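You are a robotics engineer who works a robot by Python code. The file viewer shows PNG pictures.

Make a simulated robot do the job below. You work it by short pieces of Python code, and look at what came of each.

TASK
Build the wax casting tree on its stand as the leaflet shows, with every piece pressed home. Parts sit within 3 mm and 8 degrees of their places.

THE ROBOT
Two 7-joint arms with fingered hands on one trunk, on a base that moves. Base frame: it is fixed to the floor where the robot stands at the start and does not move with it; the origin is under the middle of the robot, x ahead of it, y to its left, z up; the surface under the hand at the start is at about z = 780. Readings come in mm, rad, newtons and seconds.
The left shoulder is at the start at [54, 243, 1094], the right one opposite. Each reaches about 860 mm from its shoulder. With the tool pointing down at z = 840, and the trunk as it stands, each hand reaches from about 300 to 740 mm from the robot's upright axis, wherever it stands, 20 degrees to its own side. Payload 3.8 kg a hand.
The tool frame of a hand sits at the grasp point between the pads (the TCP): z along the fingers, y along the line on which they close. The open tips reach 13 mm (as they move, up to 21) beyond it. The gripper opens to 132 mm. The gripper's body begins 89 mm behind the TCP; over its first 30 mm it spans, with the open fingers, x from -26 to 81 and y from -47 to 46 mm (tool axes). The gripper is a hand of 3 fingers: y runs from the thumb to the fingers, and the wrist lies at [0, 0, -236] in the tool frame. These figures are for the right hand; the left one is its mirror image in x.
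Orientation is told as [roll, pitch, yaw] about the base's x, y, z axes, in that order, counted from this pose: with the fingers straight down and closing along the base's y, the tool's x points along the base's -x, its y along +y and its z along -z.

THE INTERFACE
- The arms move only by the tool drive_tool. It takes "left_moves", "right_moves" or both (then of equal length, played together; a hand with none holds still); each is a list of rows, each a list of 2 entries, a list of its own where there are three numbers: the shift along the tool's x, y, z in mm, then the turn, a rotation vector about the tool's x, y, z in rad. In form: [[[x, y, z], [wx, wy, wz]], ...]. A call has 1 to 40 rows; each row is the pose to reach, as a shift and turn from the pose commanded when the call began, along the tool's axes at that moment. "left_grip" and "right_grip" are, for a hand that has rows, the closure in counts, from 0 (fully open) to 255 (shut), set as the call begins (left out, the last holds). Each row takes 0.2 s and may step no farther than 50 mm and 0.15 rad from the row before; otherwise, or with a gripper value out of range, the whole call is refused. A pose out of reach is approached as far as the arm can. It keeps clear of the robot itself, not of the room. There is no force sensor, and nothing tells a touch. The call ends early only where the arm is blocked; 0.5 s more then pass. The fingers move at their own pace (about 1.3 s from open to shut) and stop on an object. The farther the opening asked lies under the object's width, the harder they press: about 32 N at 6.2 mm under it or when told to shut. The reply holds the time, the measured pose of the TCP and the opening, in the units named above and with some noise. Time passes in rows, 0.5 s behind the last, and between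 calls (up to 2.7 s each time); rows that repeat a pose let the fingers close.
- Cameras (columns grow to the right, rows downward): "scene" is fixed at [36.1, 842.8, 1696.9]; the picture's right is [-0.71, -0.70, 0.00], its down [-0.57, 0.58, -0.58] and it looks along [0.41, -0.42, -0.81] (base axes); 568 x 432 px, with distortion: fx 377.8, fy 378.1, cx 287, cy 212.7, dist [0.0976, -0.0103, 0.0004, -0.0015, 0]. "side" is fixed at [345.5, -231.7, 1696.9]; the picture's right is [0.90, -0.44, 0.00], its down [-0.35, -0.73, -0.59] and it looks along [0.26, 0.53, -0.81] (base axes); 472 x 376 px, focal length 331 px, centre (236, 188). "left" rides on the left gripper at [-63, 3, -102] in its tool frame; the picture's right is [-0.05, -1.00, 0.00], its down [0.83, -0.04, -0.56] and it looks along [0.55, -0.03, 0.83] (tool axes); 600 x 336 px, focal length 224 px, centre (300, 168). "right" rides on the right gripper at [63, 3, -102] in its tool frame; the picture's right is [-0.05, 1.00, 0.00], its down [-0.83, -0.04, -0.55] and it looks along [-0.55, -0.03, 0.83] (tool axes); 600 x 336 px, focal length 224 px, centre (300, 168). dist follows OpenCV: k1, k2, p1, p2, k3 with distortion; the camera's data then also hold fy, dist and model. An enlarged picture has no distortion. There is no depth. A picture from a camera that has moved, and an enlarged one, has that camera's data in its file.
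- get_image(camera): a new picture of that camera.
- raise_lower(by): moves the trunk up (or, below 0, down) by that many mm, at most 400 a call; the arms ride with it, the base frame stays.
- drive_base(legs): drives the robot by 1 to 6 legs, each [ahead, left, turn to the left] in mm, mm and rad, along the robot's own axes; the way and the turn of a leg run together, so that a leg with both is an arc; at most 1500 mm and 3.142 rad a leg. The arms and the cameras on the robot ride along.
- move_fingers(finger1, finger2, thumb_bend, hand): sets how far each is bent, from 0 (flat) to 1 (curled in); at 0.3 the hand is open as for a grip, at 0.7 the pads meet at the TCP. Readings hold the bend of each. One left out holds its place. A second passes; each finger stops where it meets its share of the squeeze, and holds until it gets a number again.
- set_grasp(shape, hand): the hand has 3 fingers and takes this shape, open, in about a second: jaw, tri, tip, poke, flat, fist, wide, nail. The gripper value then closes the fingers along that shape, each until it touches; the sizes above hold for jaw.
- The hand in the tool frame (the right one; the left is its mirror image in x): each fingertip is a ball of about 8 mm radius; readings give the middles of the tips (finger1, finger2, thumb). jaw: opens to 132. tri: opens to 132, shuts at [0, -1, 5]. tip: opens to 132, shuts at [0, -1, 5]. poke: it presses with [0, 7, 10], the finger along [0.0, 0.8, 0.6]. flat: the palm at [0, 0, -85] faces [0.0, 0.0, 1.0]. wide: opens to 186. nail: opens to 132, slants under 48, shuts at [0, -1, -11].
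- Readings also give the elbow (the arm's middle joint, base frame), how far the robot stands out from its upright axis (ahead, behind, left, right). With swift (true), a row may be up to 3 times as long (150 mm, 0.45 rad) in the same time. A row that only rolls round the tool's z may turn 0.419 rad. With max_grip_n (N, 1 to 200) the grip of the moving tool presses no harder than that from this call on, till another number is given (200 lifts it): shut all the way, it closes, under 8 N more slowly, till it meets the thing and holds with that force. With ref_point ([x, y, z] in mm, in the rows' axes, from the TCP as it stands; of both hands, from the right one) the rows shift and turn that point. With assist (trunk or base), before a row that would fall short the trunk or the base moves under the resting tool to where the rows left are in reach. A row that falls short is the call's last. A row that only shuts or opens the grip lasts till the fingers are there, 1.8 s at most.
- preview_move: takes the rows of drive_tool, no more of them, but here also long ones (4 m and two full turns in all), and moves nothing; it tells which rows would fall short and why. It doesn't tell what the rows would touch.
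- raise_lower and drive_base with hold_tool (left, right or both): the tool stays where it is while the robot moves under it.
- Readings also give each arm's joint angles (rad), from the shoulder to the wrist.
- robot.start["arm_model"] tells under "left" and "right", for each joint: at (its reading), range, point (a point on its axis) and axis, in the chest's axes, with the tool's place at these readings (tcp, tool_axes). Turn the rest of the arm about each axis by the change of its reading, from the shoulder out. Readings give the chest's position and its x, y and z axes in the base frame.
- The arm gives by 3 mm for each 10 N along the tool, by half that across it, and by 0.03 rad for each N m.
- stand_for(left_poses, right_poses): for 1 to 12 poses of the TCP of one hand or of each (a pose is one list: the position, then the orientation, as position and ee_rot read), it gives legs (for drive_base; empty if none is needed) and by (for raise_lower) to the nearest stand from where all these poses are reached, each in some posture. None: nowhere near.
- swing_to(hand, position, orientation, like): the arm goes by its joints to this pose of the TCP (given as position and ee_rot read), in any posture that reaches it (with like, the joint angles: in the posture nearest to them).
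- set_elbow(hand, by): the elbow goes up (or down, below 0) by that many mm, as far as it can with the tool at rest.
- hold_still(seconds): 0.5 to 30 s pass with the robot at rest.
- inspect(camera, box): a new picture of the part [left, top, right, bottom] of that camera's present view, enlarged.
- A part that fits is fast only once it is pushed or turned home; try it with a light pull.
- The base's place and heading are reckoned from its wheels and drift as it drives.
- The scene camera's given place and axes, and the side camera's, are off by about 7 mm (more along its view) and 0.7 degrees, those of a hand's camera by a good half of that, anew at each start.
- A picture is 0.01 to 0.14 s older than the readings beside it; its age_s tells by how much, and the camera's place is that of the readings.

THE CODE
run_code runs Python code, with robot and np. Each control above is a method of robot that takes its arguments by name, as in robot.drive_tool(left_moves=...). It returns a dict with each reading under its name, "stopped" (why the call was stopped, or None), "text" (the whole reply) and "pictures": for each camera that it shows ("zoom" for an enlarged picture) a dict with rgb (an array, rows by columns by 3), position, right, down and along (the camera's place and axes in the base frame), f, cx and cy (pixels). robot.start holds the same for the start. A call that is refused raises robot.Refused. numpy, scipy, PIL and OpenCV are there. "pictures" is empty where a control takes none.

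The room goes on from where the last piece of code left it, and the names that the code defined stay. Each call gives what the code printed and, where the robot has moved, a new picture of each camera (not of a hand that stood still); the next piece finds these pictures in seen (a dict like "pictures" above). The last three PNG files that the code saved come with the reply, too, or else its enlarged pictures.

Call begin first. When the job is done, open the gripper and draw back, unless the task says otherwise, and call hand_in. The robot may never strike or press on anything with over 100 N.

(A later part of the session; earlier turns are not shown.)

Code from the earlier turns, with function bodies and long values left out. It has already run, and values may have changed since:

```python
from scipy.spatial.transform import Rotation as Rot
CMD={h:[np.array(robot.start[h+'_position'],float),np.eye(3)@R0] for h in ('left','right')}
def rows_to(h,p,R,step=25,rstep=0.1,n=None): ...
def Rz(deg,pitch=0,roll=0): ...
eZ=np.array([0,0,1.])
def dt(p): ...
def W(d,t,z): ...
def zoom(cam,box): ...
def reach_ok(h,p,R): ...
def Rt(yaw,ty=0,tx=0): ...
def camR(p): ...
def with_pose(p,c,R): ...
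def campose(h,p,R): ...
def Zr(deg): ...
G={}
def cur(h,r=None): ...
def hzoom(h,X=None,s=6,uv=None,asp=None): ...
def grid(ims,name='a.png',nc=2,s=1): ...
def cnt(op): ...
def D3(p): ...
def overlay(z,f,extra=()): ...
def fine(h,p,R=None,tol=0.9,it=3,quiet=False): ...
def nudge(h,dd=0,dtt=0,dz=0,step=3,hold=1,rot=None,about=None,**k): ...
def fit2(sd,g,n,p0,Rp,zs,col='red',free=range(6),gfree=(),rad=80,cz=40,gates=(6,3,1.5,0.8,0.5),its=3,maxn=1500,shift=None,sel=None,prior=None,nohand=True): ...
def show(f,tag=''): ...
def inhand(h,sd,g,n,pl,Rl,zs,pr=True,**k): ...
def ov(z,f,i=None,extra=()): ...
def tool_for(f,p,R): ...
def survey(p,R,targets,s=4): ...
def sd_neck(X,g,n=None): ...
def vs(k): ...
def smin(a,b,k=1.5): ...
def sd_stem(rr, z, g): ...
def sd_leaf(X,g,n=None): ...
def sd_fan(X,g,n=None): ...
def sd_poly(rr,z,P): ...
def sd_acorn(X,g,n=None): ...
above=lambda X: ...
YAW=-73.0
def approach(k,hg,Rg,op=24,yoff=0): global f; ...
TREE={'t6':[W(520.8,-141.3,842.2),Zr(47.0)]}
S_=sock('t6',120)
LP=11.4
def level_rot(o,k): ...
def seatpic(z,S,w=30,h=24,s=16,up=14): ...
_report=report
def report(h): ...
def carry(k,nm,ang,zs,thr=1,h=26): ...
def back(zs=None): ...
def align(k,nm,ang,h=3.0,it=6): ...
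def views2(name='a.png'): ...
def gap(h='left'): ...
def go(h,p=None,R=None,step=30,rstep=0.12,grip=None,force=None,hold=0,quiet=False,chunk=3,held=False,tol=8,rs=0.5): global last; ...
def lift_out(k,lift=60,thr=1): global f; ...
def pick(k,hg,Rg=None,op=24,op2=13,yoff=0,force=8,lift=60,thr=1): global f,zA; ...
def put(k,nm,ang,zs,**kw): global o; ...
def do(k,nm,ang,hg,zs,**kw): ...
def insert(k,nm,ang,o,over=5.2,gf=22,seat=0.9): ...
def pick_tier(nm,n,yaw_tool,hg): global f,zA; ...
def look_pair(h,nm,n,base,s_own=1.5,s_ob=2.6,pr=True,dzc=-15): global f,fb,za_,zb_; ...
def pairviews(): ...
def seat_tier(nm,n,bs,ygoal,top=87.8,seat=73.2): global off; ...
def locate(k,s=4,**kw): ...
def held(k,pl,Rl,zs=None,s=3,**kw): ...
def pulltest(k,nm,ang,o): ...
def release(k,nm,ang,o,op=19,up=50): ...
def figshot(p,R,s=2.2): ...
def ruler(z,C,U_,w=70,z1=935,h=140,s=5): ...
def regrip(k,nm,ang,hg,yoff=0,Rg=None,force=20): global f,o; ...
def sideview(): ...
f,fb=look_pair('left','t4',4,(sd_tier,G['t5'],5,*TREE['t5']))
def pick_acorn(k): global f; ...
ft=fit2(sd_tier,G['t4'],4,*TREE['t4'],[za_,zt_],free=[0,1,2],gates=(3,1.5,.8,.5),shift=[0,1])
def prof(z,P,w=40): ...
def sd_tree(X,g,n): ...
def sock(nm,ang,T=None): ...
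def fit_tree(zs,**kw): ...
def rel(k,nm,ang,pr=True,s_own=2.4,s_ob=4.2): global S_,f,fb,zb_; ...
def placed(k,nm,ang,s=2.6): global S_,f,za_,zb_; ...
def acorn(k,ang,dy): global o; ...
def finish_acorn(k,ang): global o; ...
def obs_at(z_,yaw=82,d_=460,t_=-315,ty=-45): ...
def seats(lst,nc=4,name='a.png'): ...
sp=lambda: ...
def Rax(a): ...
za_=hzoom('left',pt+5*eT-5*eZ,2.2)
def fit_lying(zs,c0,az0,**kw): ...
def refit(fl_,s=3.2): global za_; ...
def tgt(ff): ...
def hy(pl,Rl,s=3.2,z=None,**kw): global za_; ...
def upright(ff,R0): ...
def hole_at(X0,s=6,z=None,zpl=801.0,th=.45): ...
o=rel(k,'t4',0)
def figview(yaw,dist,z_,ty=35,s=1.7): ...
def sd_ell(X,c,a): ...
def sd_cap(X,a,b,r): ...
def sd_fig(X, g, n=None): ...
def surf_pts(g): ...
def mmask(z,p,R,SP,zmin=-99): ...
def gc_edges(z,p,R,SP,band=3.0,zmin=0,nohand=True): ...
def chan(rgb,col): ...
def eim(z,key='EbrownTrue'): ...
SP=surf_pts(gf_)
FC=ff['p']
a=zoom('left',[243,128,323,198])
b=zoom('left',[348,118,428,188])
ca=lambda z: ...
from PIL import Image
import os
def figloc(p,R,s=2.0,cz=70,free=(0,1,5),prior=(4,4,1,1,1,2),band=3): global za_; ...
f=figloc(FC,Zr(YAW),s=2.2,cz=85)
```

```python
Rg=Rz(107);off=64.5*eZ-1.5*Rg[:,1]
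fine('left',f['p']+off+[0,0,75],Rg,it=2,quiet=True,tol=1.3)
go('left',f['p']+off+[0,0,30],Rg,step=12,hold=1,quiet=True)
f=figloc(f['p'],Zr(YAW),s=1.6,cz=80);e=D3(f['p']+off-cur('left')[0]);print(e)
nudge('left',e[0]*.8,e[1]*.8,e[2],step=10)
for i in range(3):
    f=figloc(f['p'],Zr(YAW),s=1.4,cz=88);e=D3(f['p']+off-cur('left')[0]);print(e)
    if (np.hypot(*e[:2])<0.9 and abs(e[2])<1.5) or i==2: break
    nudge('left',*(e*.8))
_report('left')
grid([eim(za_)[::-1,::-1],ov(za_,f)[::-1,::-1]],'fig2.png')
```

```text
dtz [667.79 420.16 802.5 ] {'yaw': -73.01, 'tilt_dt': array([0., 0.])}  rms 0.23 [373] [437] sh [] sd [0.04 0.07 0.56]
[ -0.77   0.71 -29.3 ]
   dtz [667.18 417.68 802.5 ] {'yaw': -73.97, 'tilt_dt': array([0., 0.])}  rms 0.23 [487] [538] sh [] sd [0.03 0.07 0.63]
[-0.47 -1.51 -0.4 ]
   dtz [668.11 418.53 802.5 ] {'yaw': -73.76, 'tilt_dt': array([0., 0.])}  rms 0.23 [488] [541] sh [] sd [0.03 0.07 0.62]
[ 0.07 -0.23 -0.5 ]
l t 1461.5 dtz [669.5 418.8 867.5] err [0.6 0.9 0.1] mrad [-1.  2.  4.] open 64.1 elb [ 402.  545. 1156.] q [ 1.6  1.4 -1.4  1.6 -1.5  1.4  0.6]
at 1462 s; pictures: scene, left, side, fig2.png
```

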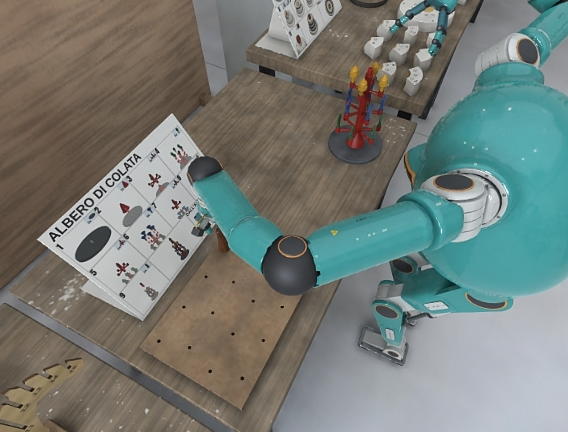

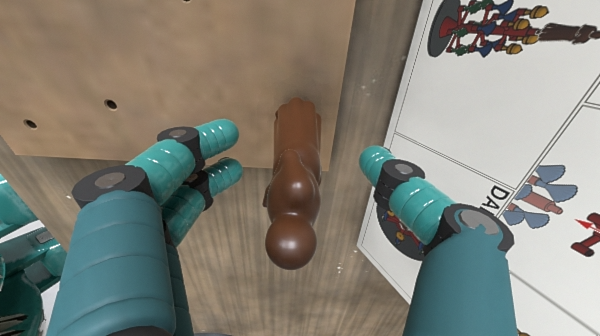

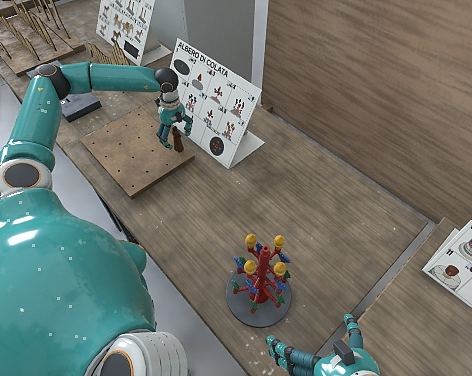

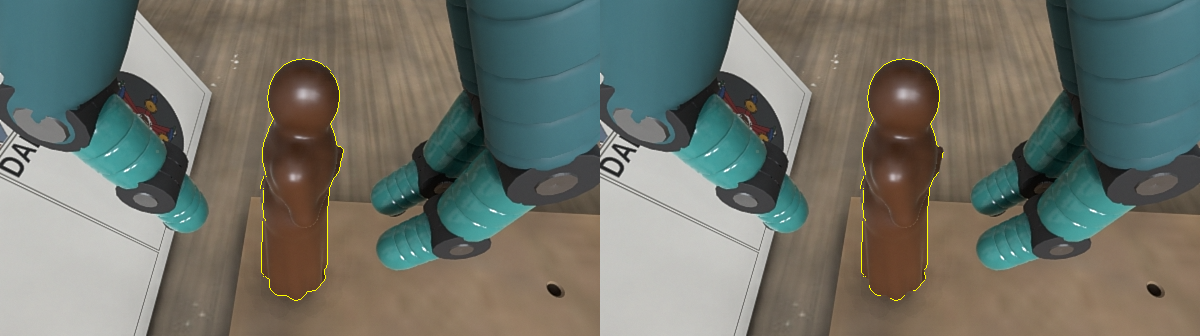

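```python
def hfig(pl,Rl,zs=None,s=1.4,prior=(1,1,1,2,2,2),band=2.5,pr=True,**kw):
    global za_
    pt,Rr=cur('left');p,R=pt+Rr@pl,Rr@Rl
    za_=hzoom('left',p+88*R[:,2],s);gc_edges(za_,p,R,SP,band=band)
    for z in zs or []: gc_edges(z,p-z.get('sh0',0),R,SP,band=band,zmin=z.get('zmin',-99))
    kw.setdefault('gates',(2.5,1.5,1,.7))
    ff=inhand('left',sd_fig,G['fig'],0,pl,Rl,[za_]+(zs or []),pr=False,col='brown',rad=72,cz=58,prior=list(prior),maxn=600,**kw)
    if pr:
        dR=np.degrees(Rot.from_matrix(ff['Rl']@RL0.T).as_rotvec())
        print('  in hand: grip pt',(ff['pl']+60*ff['Rl'][:,2]).round(1),'base',ff['pl'].round(1),'turn',dR.round(1),ff['n'],ff['N'],round(ff['rms'],2),'gap',round(gap(),1))
    return ff
pt,Rr=cur('left');pl,Rl=Rr.T@(f['p']-pt),Rr.T@Zr(YAW);RL0=Rl.copy();print(pl)
go('left',grip=cnt(34),hold=2,quiet=True)
r=go('left',grip=255,force=8,hold=6,quiet=True);print('grip',r['left_opening'],r['left_fingertips'])
f=hfig(pl,Rl);zA=ov(za_,f)
assert gap()>25
nudge('left',0,0,4,step=2,hold=0);nudge('left',0,0,14,step=4);f=hfig(f['pl'],f['Rl'])
last=robot.hold_still(seconds=3);f=hfig(f['pl'],f['Rl']);print(last['left_fingertips'])
grid([zA[::-1,::-1],ov(za_,f)[::-1,::-1]],'fig3.png')
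```

```text
[ 0.16  1.3  65.  ]
grip 19.1 [[-12.6, 18.6, 5.1], [12.3, 17.9, 5.3], [-0.2, -18.6, 4.1]]
  in hand: grip pt [-0.3  1.7  4.4] base [ 0.3  1.1 64.4] turn [0.4 0.7 2.1] [363] [409] 0.17 gap 36.9
  in hand: grip pt [-0.3  1.7  4.5] base [ 0.3  1.4 64.5] turn [0.2 0.6 2.6] [368] [411] 0.17 gap 36.9
  in hand: grip pt [-0.3  1.7  4.5] base [ 0.3  1.3 64.5] turn [0.2 0.6 2.6] [367] [411] 0.17 gap 36.9
[[-12.6, 18.6, 5.1], [12.3, 17.9, 5.3], [-0.2, -18.6, 4.1]]
at 1470 s; pictures: scene, left, side, fig3.png
```

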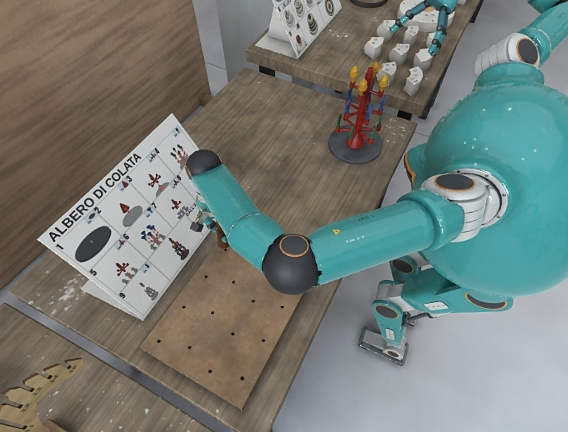

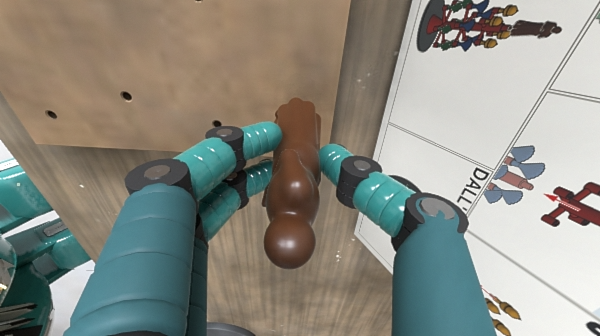

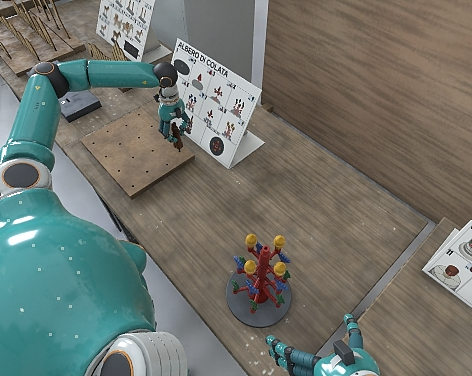

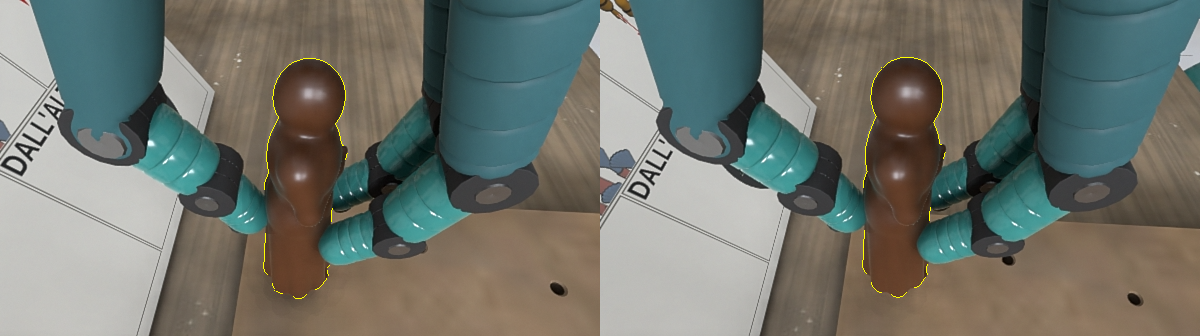

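```python
fr=f;S0=sock('t4',None);p,R=tool_for(f,S0+[0,0,28],Zr(YAW));print(D3(S0),D3(p))
go('left',CMD['left'][0]+[0,0,40],step=12,held=15,quiet=True)
go('left',W(560,400,970),step=20,held=15,quiet=True)
f=hfig(f['pl'],f['Rl']);assert np.linalg.norm(f['pl']-fr['pl'])<2
assert reach_ok('left',W(520,120,1175),R)
go('left',W(520,120,1175),R,step=22,held=15,quiet=True);_report('left')
f=hfig(f['pl'],f['Rl']);assert np.linalg.norm(f['pl']-fr['pl'])<2.5
p,R=tool_for(f,S0+[0,0,28],Zr(YAW))
assert reach_ok('left',[p[0],p[1],1175],R) and reach_ok('left',p,R)
go('left',[p[0],p[1],1175],R,step=20,held=15,quiet=True)
go('left',p,R,step=8,held=15,hold=1,quiet=True);_report('left')
zb_=hzoom('right',S0+[0,0,15],4.2);zt=hzoom('left',S0,2.4);zb2=hzoom('right',S0+[0,0,65],2)
grid([zt['rgb'][::-1,::-1],zb_['rgb'][::-1,::-1],zb2['rgb'][::-1,::-1]],'fig4.png')
```

```text
[ 521.6  -141.5  1064.93] [ 523.35 -141.74 1157.4 ]
  in hand: grip pt [-0.4  1.7  4.3] base [ 0.4  1.4 64.3] turn [0.2 0.8 2.5] [368] [417] 0.18 gap 36.9
l t 1480.0 dtz [ 518.6  120.3 1174.6] err [-1.4  0.3 -0.4] mrad [ 0. -1.  4.] open 18.0 elb [ 457.  395. 1315.] q [ 2.5  1.  -1.2  1.7 -0.9  1.8  1.5]
  in hand: grip pt [-0.5  1.8  4.5] base [-1.4  0.5 64.5] turn [ 1.1 -0.9  1.7] [364] [426] 0.22 gap 36.9
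l t 1485.9 dtz [ 521.7 -142.9 1157.8] err [-1.8 -1.   0.4] mrad [-6.  2. -1.] open 18.0 elb [ 447.  141. 1309.] q [ 2.6  0.2 -1.3  0.9 -1.   1.8  1.4]
at 1486 s; pictures: scene, left, side, fig4.png
```

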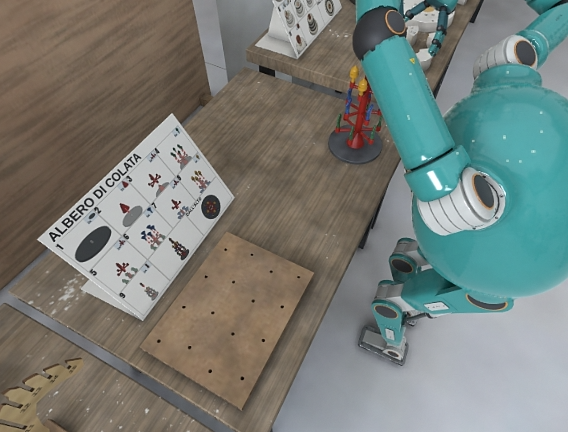

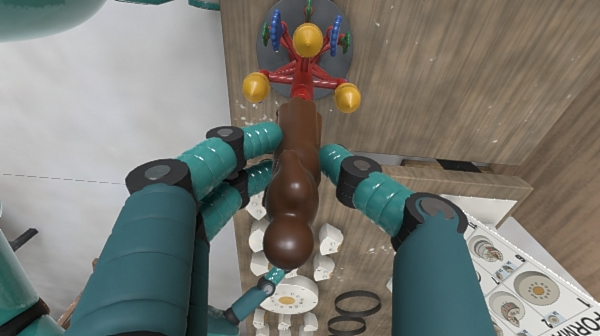

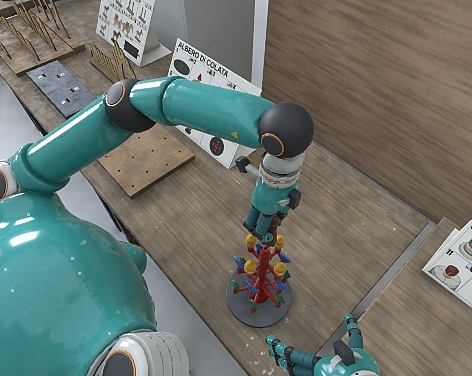

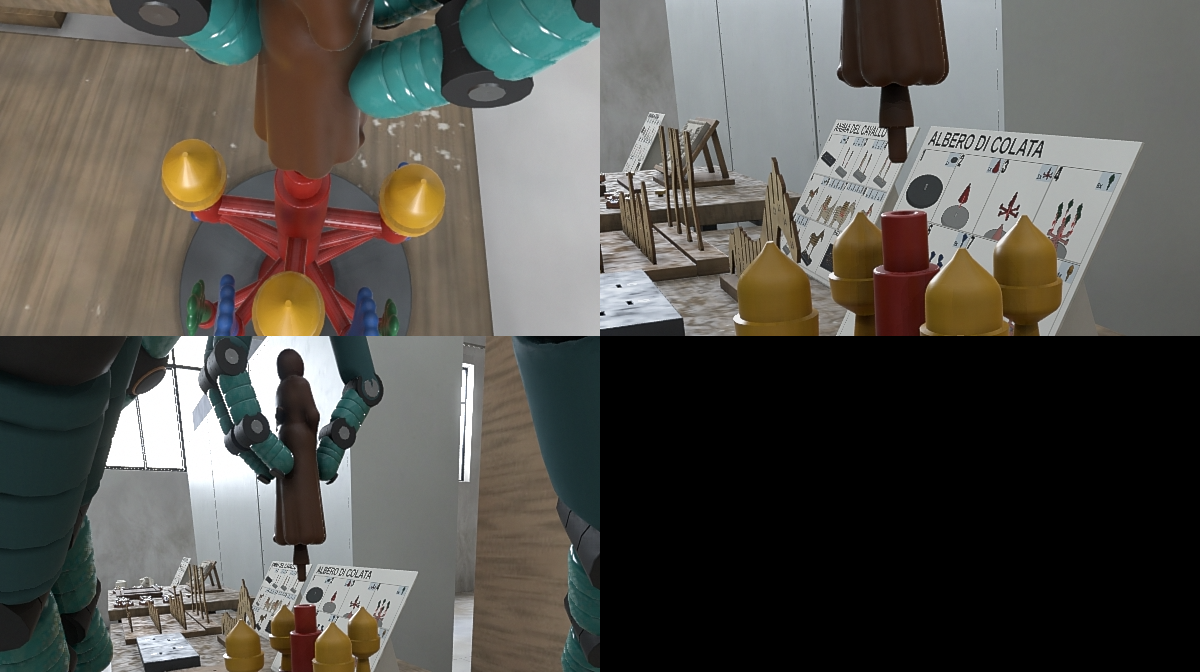

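```python
SH=[np.zeros(3)]
def relf(prior=(1,1,1,2,2,2),pr=True,ref=None):
    global f,fb,zb_,zb3,zt,S_
    ref=ref or f;pt,Rr=cur('left');pp=pt+Rr@ref['pl'];S0=sock('t4',None);ins=pp[2]-S0[2]
    zb_=hzoom('right',S0+[0,0,6],3.8);zb3=hzoom('right',pp+[0,0,62],2.1)
    for z in (zb_,zb3): z['sh0']=SH[0];z['zmin']=-99
    lo=-max(ins-3,-1.5) if ins<14.5 else -99
    f=hfig(ref['pl'],ref['Rl'],[zb_,zb3],prior=prior,sel=lambda X:X[:,2]>lo,pr=pr,shift=[0,1.5,1.5])
    SH[0]=f['sh'][1]
    zt=hzoom('left',S0-[0,0,25],2.6)
    fb=fit_tree([zt,with_pose(zb_,zb_['position']+f['sh'][1],camR(zb_))])
    S_=sock('t4',None,(fb['p'],fb['R']));tip=f['p']-LP*f['R'][:,2]
    o=dict(tip=D3(tip-S_),base=D3(f['p']-S_),tilt=np.degrees(dt(f['R'][:,2])),yaw=np.degrees(np.arctan2(f['R'][1,0],f['R'][0,0]))-YAW,tipw=tip)
    print('    tip',o['tip'].round(1),'base',o['base'].round(1),'tilt',o['tilt'].round(1),'yaw',round(o['yaw'],1),'tree',D3(S_).round(1),fb['n'],round(fb['rms'],2),fb['sd'].round(2),'sh',D3(f['sh'][1]).round(1),D3(f['sh'][2]).round(1))
    return o
def showf(name):
    grid([ov(za_,f,0)[::-1,::-1],ov(zb3,f,2)[::-1,::-1],overlay(zt,dict(X=fb['X'][fb['vi']==0]),[S_,o['tipw']])[::-1,::-1],overlay(zb_,dict(X=np.r_[f['X'][f['vi']==1],fb['X'][fb['vi']==1]-f['sh'][1]]),[S_-f['sh'][1],o['tipw']-f['sh'][1]])[::-1,::-1]],name)
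o=relf(ref=fr);o=relf();showf('fig5.png')
```

```text
in hand: grip pt [0.1 1.6 5. ] base [-0.6  0.9 65. ] turn [ 0.6 -0.7  2.8] [348 308 406] [407 348 449] 0.25 gap 35.8
    tip [-1.5 -1.3 15.8] base [-1.4 -1.2 27.2] tilt [0.5 0.5] yaw -1.1 tree [ 520.8 -142.5 1065.6] [298 216] 0.19 [0.03 0.04 0.08] sh [1.  3.4 2. ] [0.4 2.4 1.9]
  in hand: grip pt [0.3 1.6 5.3] base [-0.7  0.7 65.3] turn [ 0.7 -0.9  2.8] [332 307 403] [395 348 448] 0.25 gap 35.8
    tip [-1.5 -1.2 15.8] base [-1.4 -1.2 27.2] tilt [0.5 0.3] yaw -1.2 tree [ 520.9 -142.5 1065.4] [291 212] 0.19 [0.03 0.04 0.08] sh [1.1 3.4 1.8] [0.4 2.2 1.7]
at 1486 s; pictures: fig5.png
```

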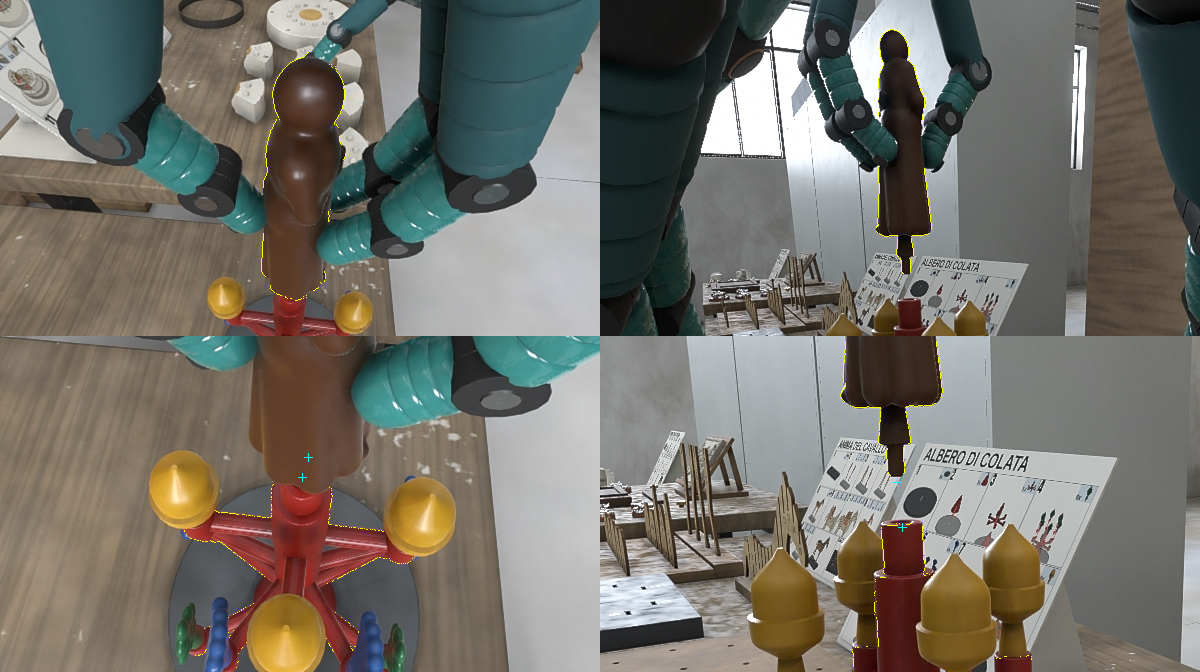

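```python
zA_=hzoom('right',S_+[0,0,10],6)
p_,R_=W(575,-318,1080),Rt(124,-42)
print(reach_ok('right',p_,R_));assert reach_ok('right',p_,R_)
go('right',p_,R_,step=15,chunk=1,hold=2,quiet=True);_report('right');print('camera',D3(campose('right',*cur('right'))[0]).round())
zB_=hzoom('right',S_+[0,0,10],6)
def stemfit(zs,p,R,lo=-99,free=(0,1,2)):
    for z in zs: gc_edges(z,p-z.get('sh0',0),R,SP,band=2.0,zmin=-99)
    return fit2(sd_fig,G['fig'],0,p,R,zs,col='brown',rad=16,cz=0,free=free,gates=(3,1.5,.8,.5),prior=[4,4,4,1,1,1],sel=lambda X:(X[:,2]<9.5)&(X[:,2]>lo)&(np.hypot(X[:,0],X[:,1])<9))
def topfit(zs):
    return fit2(sd_tree,G['t4'],4,*TREE['t4'],zs,rad=30,cz=62,free=[0,1,2],gates=(4,2,1,.5),prior=[4,4,4,1,1,1],sel=lambda X:(X[:,2]>42)&(np.hypot(X[:,0],X[:,1])<16))
zA_['sh0']=SH[0];zB_['sh0']=SH[0]*.5
fs=stemfit([zA_,zB_],f['p']-SH[0],f['R']);ft=topfit([zA_,zB_]);St=sock('t4',None,(ft['p'],ft['R']))
print('base-socket',D3(fs['p']-St),fs['n'],ft['n'],fs['rms'],ft['rms'],fs['sd'],ft['sd'],D3(St))
grid([overlay(z,dict(X=np.r_[fs['X'][fs['vi']==i],ft['X'][ft['vi']==i]]),[St,fs['p'],fs['p']-LP*fs['R'][:,2]])[::-1,::-1] for i,z in enumerate([zA_,zB_])],'fig6.png')
```

```text
False
Traceback (most recent call last):
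  File "code156", line 3, in <module>
    print(reach_ok('right',p_,R_));assert reach_ok('right',p_,R_)
                                          ~~~~~~~~^^^^^^^^^^^^^^^
AssertionError
at 1486 s; pictures: scene, side, 2467_zoom.png
```

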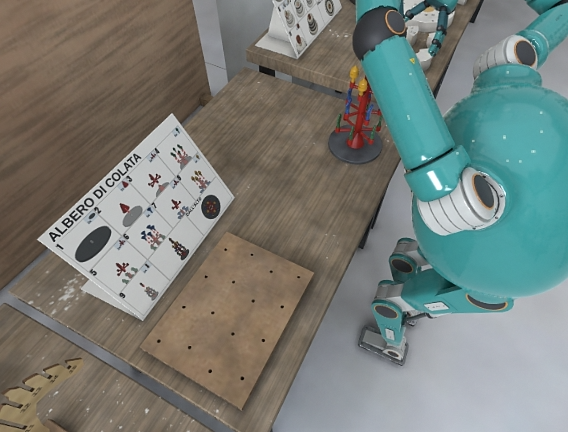

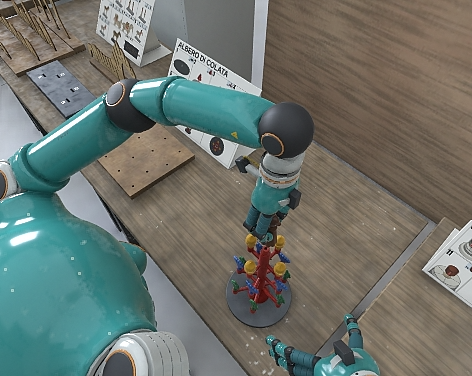

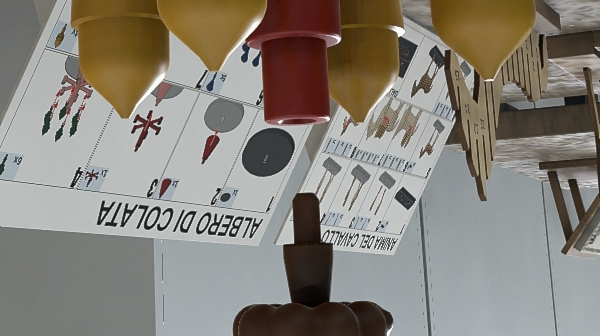

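```python
for d_,t_,yaw in ((575,-318,124),(590,-305,112),(600,-300,105),(600,-300,98),(620,-290,105)):
    r=robot.preview_move(right_moves=rows_to('right',W(d_,t_,1080),Rt(yaw,-42),n=10));c=D3(campose('right',W(d_,t_,1080),Rt(yaw,-42))[0])
    print(d_,t_,yaw,c.round(),'az',np.degrees(np.arctan2(-142-c[1],521-c[0])).round(),'axis',yaw-17,r['text'][:130].replace('\n',' | '))
```

```text
575 -318 124 [ 609. -433. 1113.] az 107.0 axis 107 right hand would fall short: row 8, 9, 10 (row 8: joint 1, 7 at its end (1 is at the shoulder); short by 11.0 mm and 0.07 rad; ano
590 -305 112 [ 599. -425. 1113.] az 105.0 axis 95 every row is in reach | right fingertips at the last pose, as now bent (base frame): [[588.0, -155.0, 1066.0], [581.0, -138.0, 1082.
600 -300 105 [ 594. -420. 1113.] az 105.0 axis 88 every row is in reach | right fingertips at the last pose, as now bent (base frame): [[592.0, -139.0, 1066.0], [588.0, -121.0, 1082.
600 -300 98 [ 580. -418. 1113.] az 102.0 axis 81 every row is in reach | right fingertips at the last pose, as now bent (base frame): [[590.0, -130.0, 1066.0], [587.0, -112.0, 1082.
620 -290 105 [ 614. -410. 1113.] az 109.0 axis 88 every row is in reach | right fingertips at the last pose, as now bent (base frame): [[609.0, -123.0, 1066.0], [604.0, -106.0, 1082.
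at 1486 s; pictures: scene, side
```

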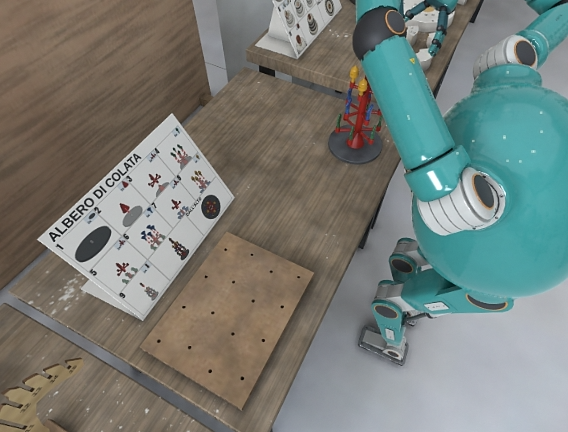

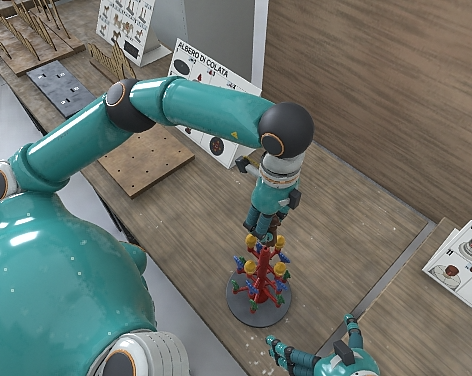

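```python
zA_=hzoom('right',S_+[0,0,10],6);OBS_A=[CMD['right'][0].copy(),CMD['right'][1].copy()]
p_,R_=W(600,-300,1080),Rt(105,-42);assert reach_ok('right',p_,R_)
go('right',p_,R_,step=15,chunk=1,hold=2,quiet=True);_report('right');print('camera',D3(campose('right',*cur('right'))[0]).round())
zB_=hzoom('right',S_+[0,0,10],6)
def stemfit(zs,p,R,lo=-99,free=(0,1,2)):
    for z in zs: gc_edges(z,p,R,SP,band=2.5,zmin=-99)
    return fit2(sd_fig,G['fig'],0,p,R,zs,col='brown',rad=16,cz=0,free=free,gates=(3,1.5,.8,.5),prior=[4,4,4,1,1,1],sel=lambda X:(X[:,2]<9.5)&(X[:,2]>lo)&(np.hypot(X[:,0],X[:,1])<9))
def topfit(zs):
    return fit2(sd_tree,G['t4'],4,*TREE['t4'],zs,rad=30,cz=62,free=[0,1,2],gates=(4,2,1,.5),prior=[4,4,4,1,1,1],sel=lambda X:(X[:,2]>42)&(np.hypot(X[:,0],X[:,1])<16))
fs=stemfit([zA_,zB_],f['p']-SH[0]*.6,f['R']);ft=topfit([zA_,zB_]);St=sock('t4',None,(ft['p'],ft['R']))
print('base-socket',D3(fs['p']-St),fs['n'],ft['n'],fs['rms'],ft['rms'],fs['sd'],ft['sd'],D3(St))
grid([overlay(z,dict(X=np.r_[fs['X'][fs['vi']==i],ft['X'][ft['vi']==i]]),[St,fs['p'],fs['p']-LP*fs['R'][:,2]])[::-1,::-1] for i,z in enumerate([zA_,zB_])],'fig6.png')
```

```text
r t 1492.6 dtz [ 599.8 -301.  1080.4] err [-0.2 -1.   0.4] mrad [ 4. -3. -0.] open 131.7 elb [ 301. -479. 1235.] q [ 2.4  1.8 -2.   1.6  2.6 -1.5 -3. ]
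camera [ 594. -421. 1113.]
base-socket [-1.03 -0.14 29.04] [220 255] [239 197] 0.17366400244199448 0.19322304102775464 [0.04 0.08 0.06] [0.04 0.09 0.06] [ 521.11 -142.63 1063.09]
at 1493 s; pictures: scene, right, side, fig6.png
```

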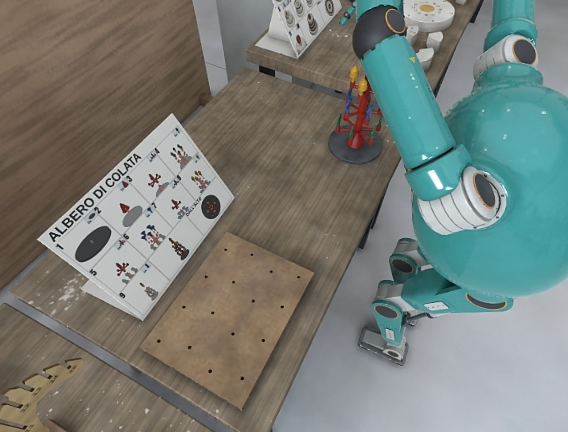

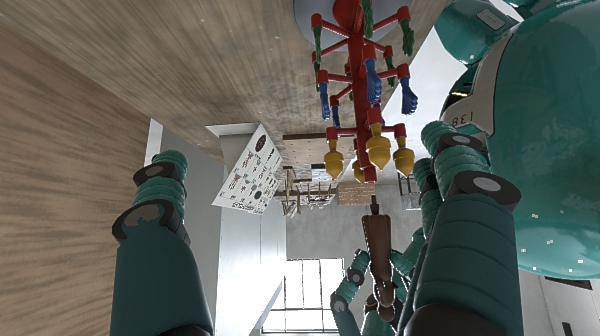

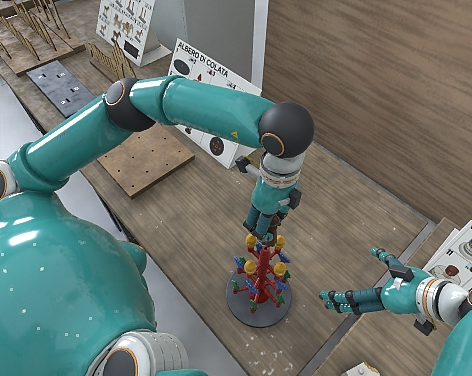

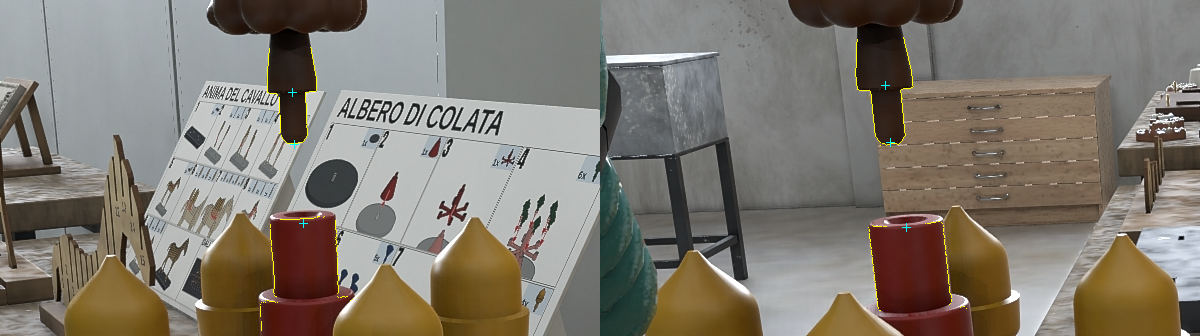

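```python
tru=D3(fs['p']-St);SH[0]=np.zeros(3)
o=relf(prior=(.4,.4,.4,.7,.7,.7));o=relf(prior=(.4,.4,.4,.7,.7,.7))
BI=np.r_[tru[:2]-o['base'][:2],0];print('bias',BI)
e=o['tip']+BI*.7
nudge('left',-e[0]*.9,-e[1]*.9,4-e[2],step=4,rot=level_rot(o,'f'),about=o['tipw'])
o=relf(prior=(.4,.4,.4,.7,.7,.7));print(o['tip']+BI);showf('fig7.png')
```

```text
in hand: grip pt [0.3 1.5 5.4] base [-0.8  0.6 65.3] turn [ 0.8 -0.9  2.4] [341 319 355] [400 354 428] 0.24 gap 35.8
    tip [-0.8 -1.  16.8] base [-0.7 -0.9 28.2] tilt [0.5 0.2] yaw -0.7 tree [ 520.5 -142.6 1064.3] [289 218] 0.19 [0.04 0.04 0.08] sh [-0.9  1.   1.8] [-1.5  3.3  1.6]
  in hand: grip pt [0.3 1.5 5.4] base [-0.7  0.6 65.3] turn [ 0.8 -0.9  2. ] [345 318 352] [399 354 422] 0.24 gap 35.8
    tip [-0.8 -1.  16.7] base [-0.7 -1.  28.1] tilt [0.5 0.2] yaw -0.3 tree [ 520.5 -142.6 1064.3] [287 218] 0.19 [0.04 0.04 0.08] sh [-0.9  1.2  1.9] [-1.5  3.4  1.7]
bias [-0.3   0.84  0.  ]
  in hand: grip pt [0.2 1.5 5.4] base [-0.7  0.6 65.4] turn [ 0.7 -0.9  1.7] [345 402 378] [395 425 452] 0.24 gap 35.8
    tip [-0.3  0.4  2.9] base [-0.3  0.4 14.3] tilt [-0.1 -0. ] yaw 0.4 tree [ 521.6 -142.  1064. ] [276 212] 0.2 [0.04 0.04 0.08] sh [0.3 2.4 1. ] [0.1 3.1 0.8]
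[-0.62  1.22  2.87]
at 1494 s; pictures: scene, left, side, fig7.png
```

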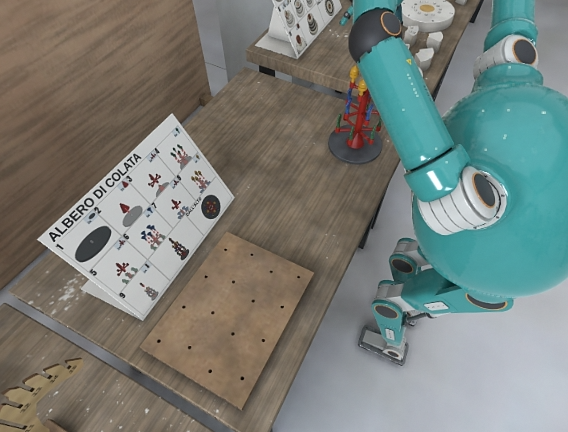

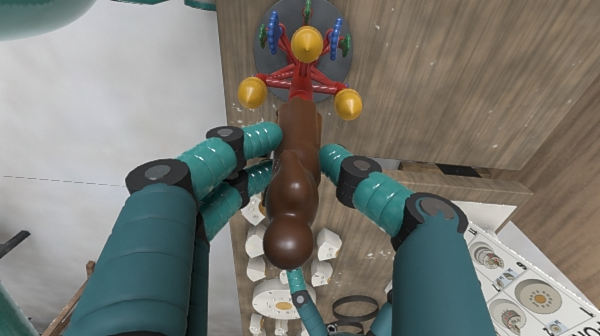

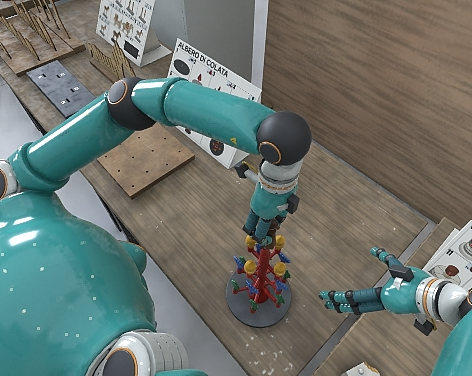

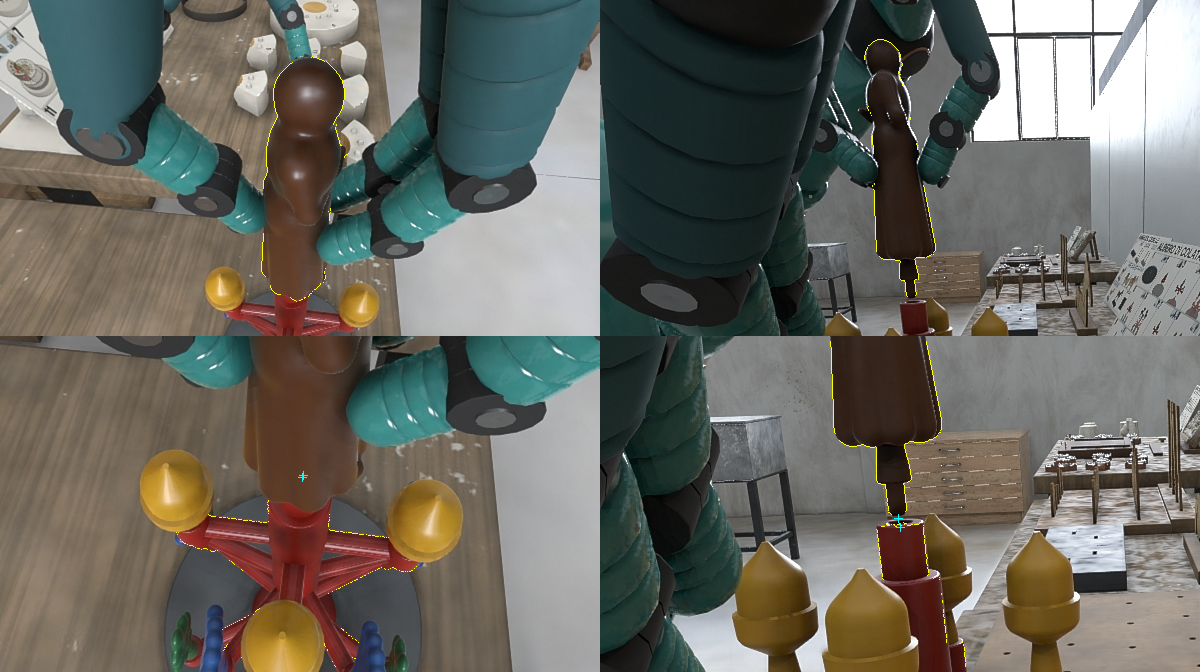

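```python
PRI=(.5,.5,.5,1,1,1)
nudge('left',.4,-.8,-2,step=2);o=relf(prior=PRI);print(o['tip']+BI)
e=o['tip']+.7*BI;assert np.hypot(*e[:2])<1.6
nudge('left',-.5*e[0],-.5*e[1],-5,step=1.7);o=relf(prior=PRI);_report('left')
zs_=hzoom('right',S_+[0,0,3],6);grid([seatpic(zs_,S_-f['sh'][1],w=30,h=30,s=11,up=20),zb_['rgb'][::-1,::-1]],'fig8.png')
```

```text
in hand: grip pt [0.3 1.5 5.4] base [-0.6  0.6 65.4] turn [ 0.8 -0.8  0.8] [345 399 372] [393 433 447] 0.24 gap 35.8
    tip [-0.7 -0.9  2.1] base [-0.7 -0.9 13.5] tilt [-0.1  0.1] yaw 1.3 tree [ 522.3 -141.7 1063.5] [283 202] 0.21 [0.04 0.04 0.08] sh [0.8 3.2 0.7] [0.7 3.7 0.5]
[-0.98 -0.1   2.09]
  in hand: grip pt [0.2 1.5 5.5] base [-0.5  0.3 65.5] turn [ 1.  -0.6 -0.1] [362 401 364] [407 460 436] 0.24 gap 35.8
    tip [ 0.1  0.2 -2.1] base [0.  0.3 9.3] tilt [-0.3  0.2] yaw 2.2 tree [ 521.3 -141.6 1062.7] [282 212] 0.2 [0.04 0.04 0.08] sh [-0.1  3.7 -0.3] [ 0.   3.3 -0.4]
l t 1495.3 dtz [ 522.6 -140.8 1137.4] err [-2.   1.7 -0.3] mrad [-4.  2.  1.] open 18.0 elb [ 453.  146. 1304.] q [ 2.6  0.2 -1.3  1.  -1.   1.7  1.5]
at 1495 s; pictures: scene, left, side, fig8.png
```

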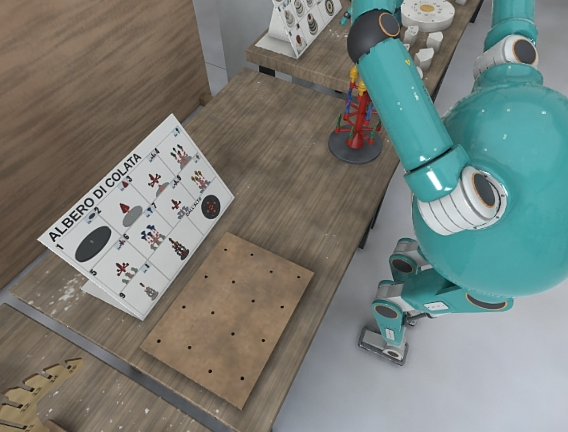

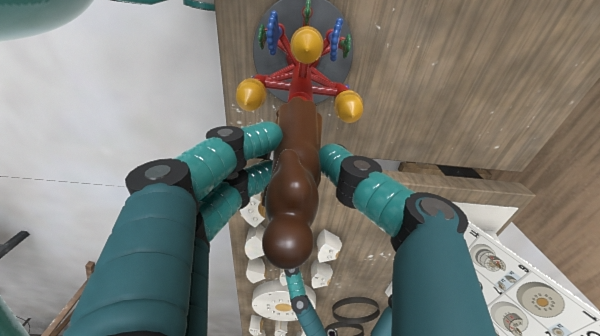

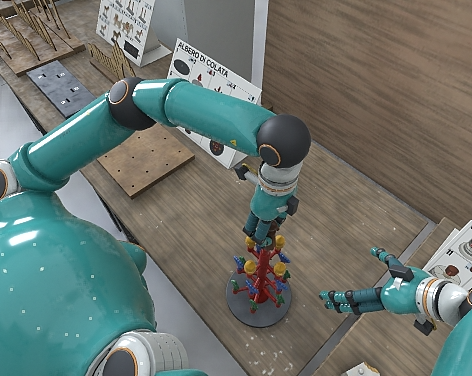

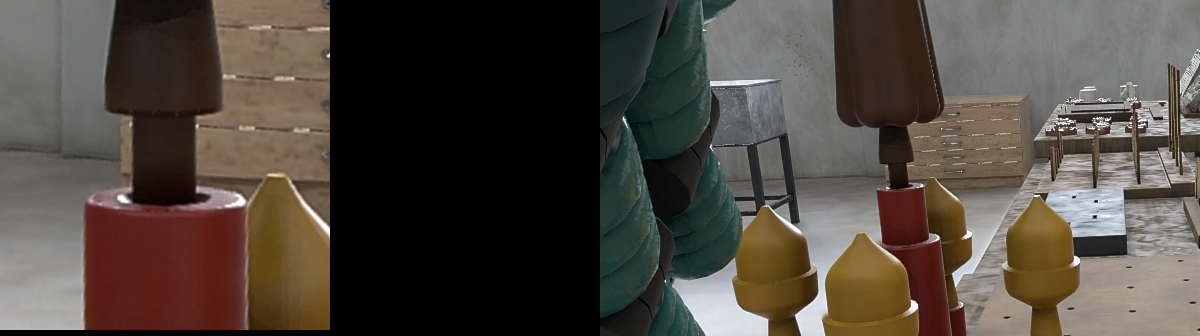

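```python
Sx=S_-f['sh'][1];seat=lambda:seatpic(hzoom('right',S_+[0,0,3],6),Sx,w=22,h=22,s=15,up=14)
nudge('left',0,0,-5.8,step=2);o=relf(prior=PRI);A0=seat();_report('left')
assert o['base'][2]<5.2 and np.hypot(*o['tilt'])<3
nudge('left',0,0,0,grip=255,force=20,hold=2);e0=cur('left')[0][2]-CMD['left'][0][2]
nudge('left',0,0,-6.5,step=1.2,hold=2);o=relf(prior=PRI);A1=seat();e1=cur('left')[0][2]-CMD['left'][0][2];print('give',e1-e0);_report('left')
grid([A0,A1],'fig9.png')
```

```text
in hand: grip pt [0.2 1.5 5.4] base [-0.9  0.5 65.4] turn [ 0.8 -1.  -1.4] [358 389 328] [414 441 403] 0.25 gap 35.8
    tip [ 0.5 -0.4 -8. ] base [ 0.4 -0.4  3.4] tilt [-0.1 -0.1] yaw 3.5 tree [ 521.7 -140.7 1064. ] [285 208] 0.19 [0.04 0.04 0.07] sh [-0.   5.2  0.7] [0.3 4.2 0.7]
l t 1496.3 dtz [ 523.6 -140.9 1132.8] err [-1.   1.6  0.9] mrad [-4.  2.  1.] open 18.0 elb [ 455.  142. 1303.] q [ 2.6  0.2 -1.3  1.  -1.   1.7  1.5]
  in hand: grip pt [0.3 1.6 4.7] base [-0.9  0.5 64.7] turn [ 1.  -1.1 -1.9] [389 367 305] [419 443 389] 0.22 gap 34.3
    tip [ 0.4 -0.2 -9.9] base [ 0.3 -0.2  1.5] tilt [-0.2 -0.1] yaw 4.1 tree [ 520.8 -142.4 1064. ] [322 206] 0.19 [0.04 0.04 0.08] sh [-2.2  3.6  0.9] [-1.4  1.1  1.1]
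give 4.0
l t 1498.8 dtz [ 522.6 -142.3 1130.2] err [-1.9  0.1  4.8] mrad [-8.  4.  3.] open 18.0 elb [ 457.  148. 1299.] q [ 2.6  0.2 -1.3  1.  -1.   1.7  1.5]
at 1499 s; pictures: scene, left, side, fig9.png
```

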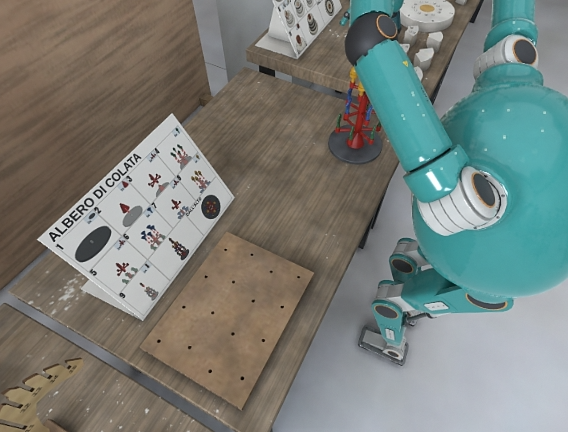

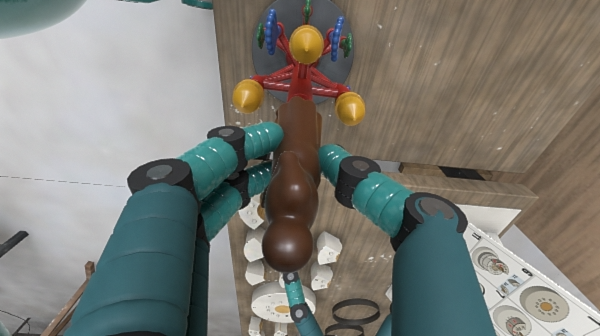

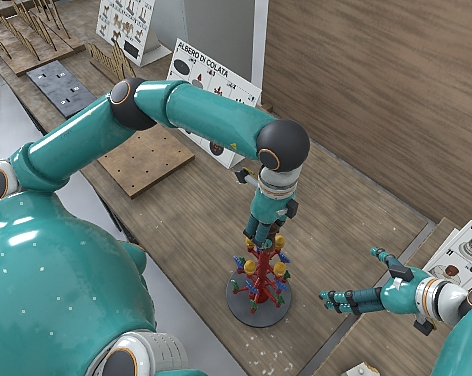

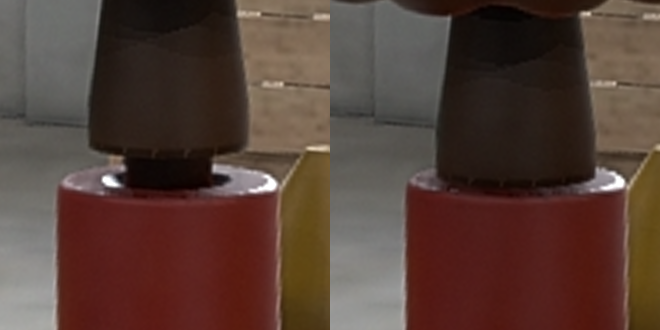

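```python
nudge('left',0,0,-1.5,step=1,hold=2);A2=seat();_report('left')
nudge('left',0,0,6,step=2);nudge('left',0,0,0,grip=255,force=3,hold=2);A3=seat();_report('left')
fa=hfig(f['pl'],f['Rl'],prior=(.5,.5,2,1,1,2))
nudge('left',0,0,4,step=1.4);A4=seat();_report('left');fa2=hfig(fa['pl']+[0,0,1],fa['Rl'],prior=(.5,.5,3,1,1,2))
grid([A2,A3,A4],'fig10.png',nc=3)
```

```text
l t 1499.7 dtz [ 522.6 -142.1 1130.1] err [-2.   0.3  6.2] mrad [-8.  4.  3.] open 18.1 elb [ 457.  148. 1299.] q [ 2.6  0.2 -1.3  1.  -1.   1.7  1.5]
l t 1502.0 dtz [ 523.3 -142.  1131.1] err [-1.2  0.4  1.2] mrad [-4.  6.  1.] open 18.1 elb [ 456.  147. 1301.] q [ 2.6  0.2 -1.3  1.  -1.   1.7  1.5]
  in hand: grip pt [-0.1  1.3  5.1] base [-0.5  0.3 65.1] turn [ 0.8 -0.4 -2.7] [380] [419] 0.23 gap 35.5
l t 1502.9 dtz [ 521.3 -142.3 1132.8] err [-3.3  0.1 -1.1] mrad [-4.  6.  1.] open 17.2 elb [ 453.  145. 1300.] q [ 2.6  0.2 -1.3  1.  -1.   1.7  1.5]
  in hand: grip pt [-0.1  1.3  6.4] base [-0.7  0.3 66.4] turn [ 0.8 -0.5 -3. ] [374] [408] 0.21 gap 36.8
at 1503 s; pictures: scene, side, fig10.png
```

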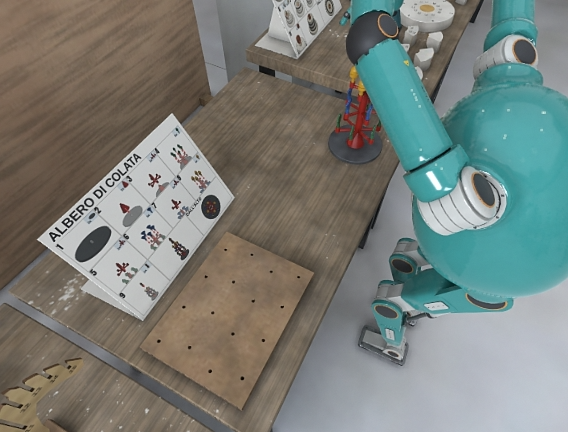

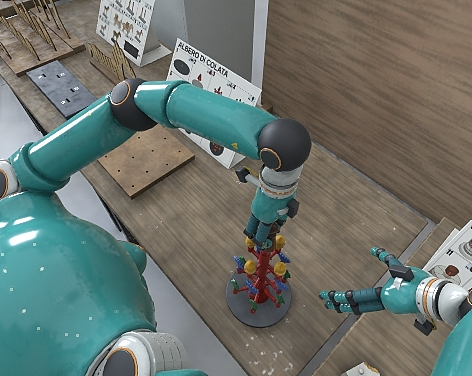

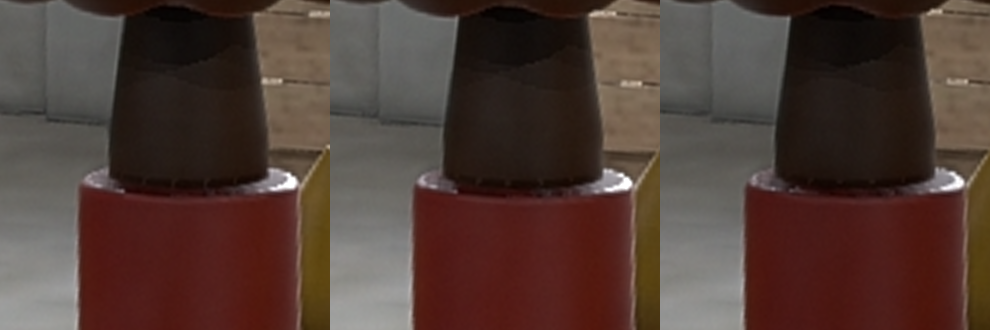

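```python
zH=hzoom('left',f['p']+[0,0,95],2.0)
go('left',grip=cnt(70),hold=5,quiet=True)
FP=W(521.5,-142,1065.3);YV=[]
def yview(s,cz=90):
    z=hzoom('left',FP+[0,0,cz],s);YV.append(z);return z
yview(1.5)
go('left',CMD['left'][0]+[0,0,45],step=10,hold=1,quiet=True);yview(2.2)
print(reach_ok('left',W(521.5,-142,1225),Rz(107)))
go('left',CMD['left'][0]+[0,0,40],step=10,hold=1,quiet=True);yview(3);_report('left')
zo=hzoom('right',FP+[0,0,62],2.1)
grid([zH['rgb'][::-1,::-1]]+[z['rgb'][::-1,::-1] for z in YV],'fig11.png')
```

```text
True
l t 1508.7 dtz [ 524.7 -141.1 1219.4] err [0.1 1.3 0.5] mrad [-2. -2.  0.] open 69.8 elb [ 410.  107. 1325.] q [ 2.7  0.1 -1.3  0.6 -1.   2.   1.3]
at 1509 s; pictures: scene, left, side, fig11.png
```

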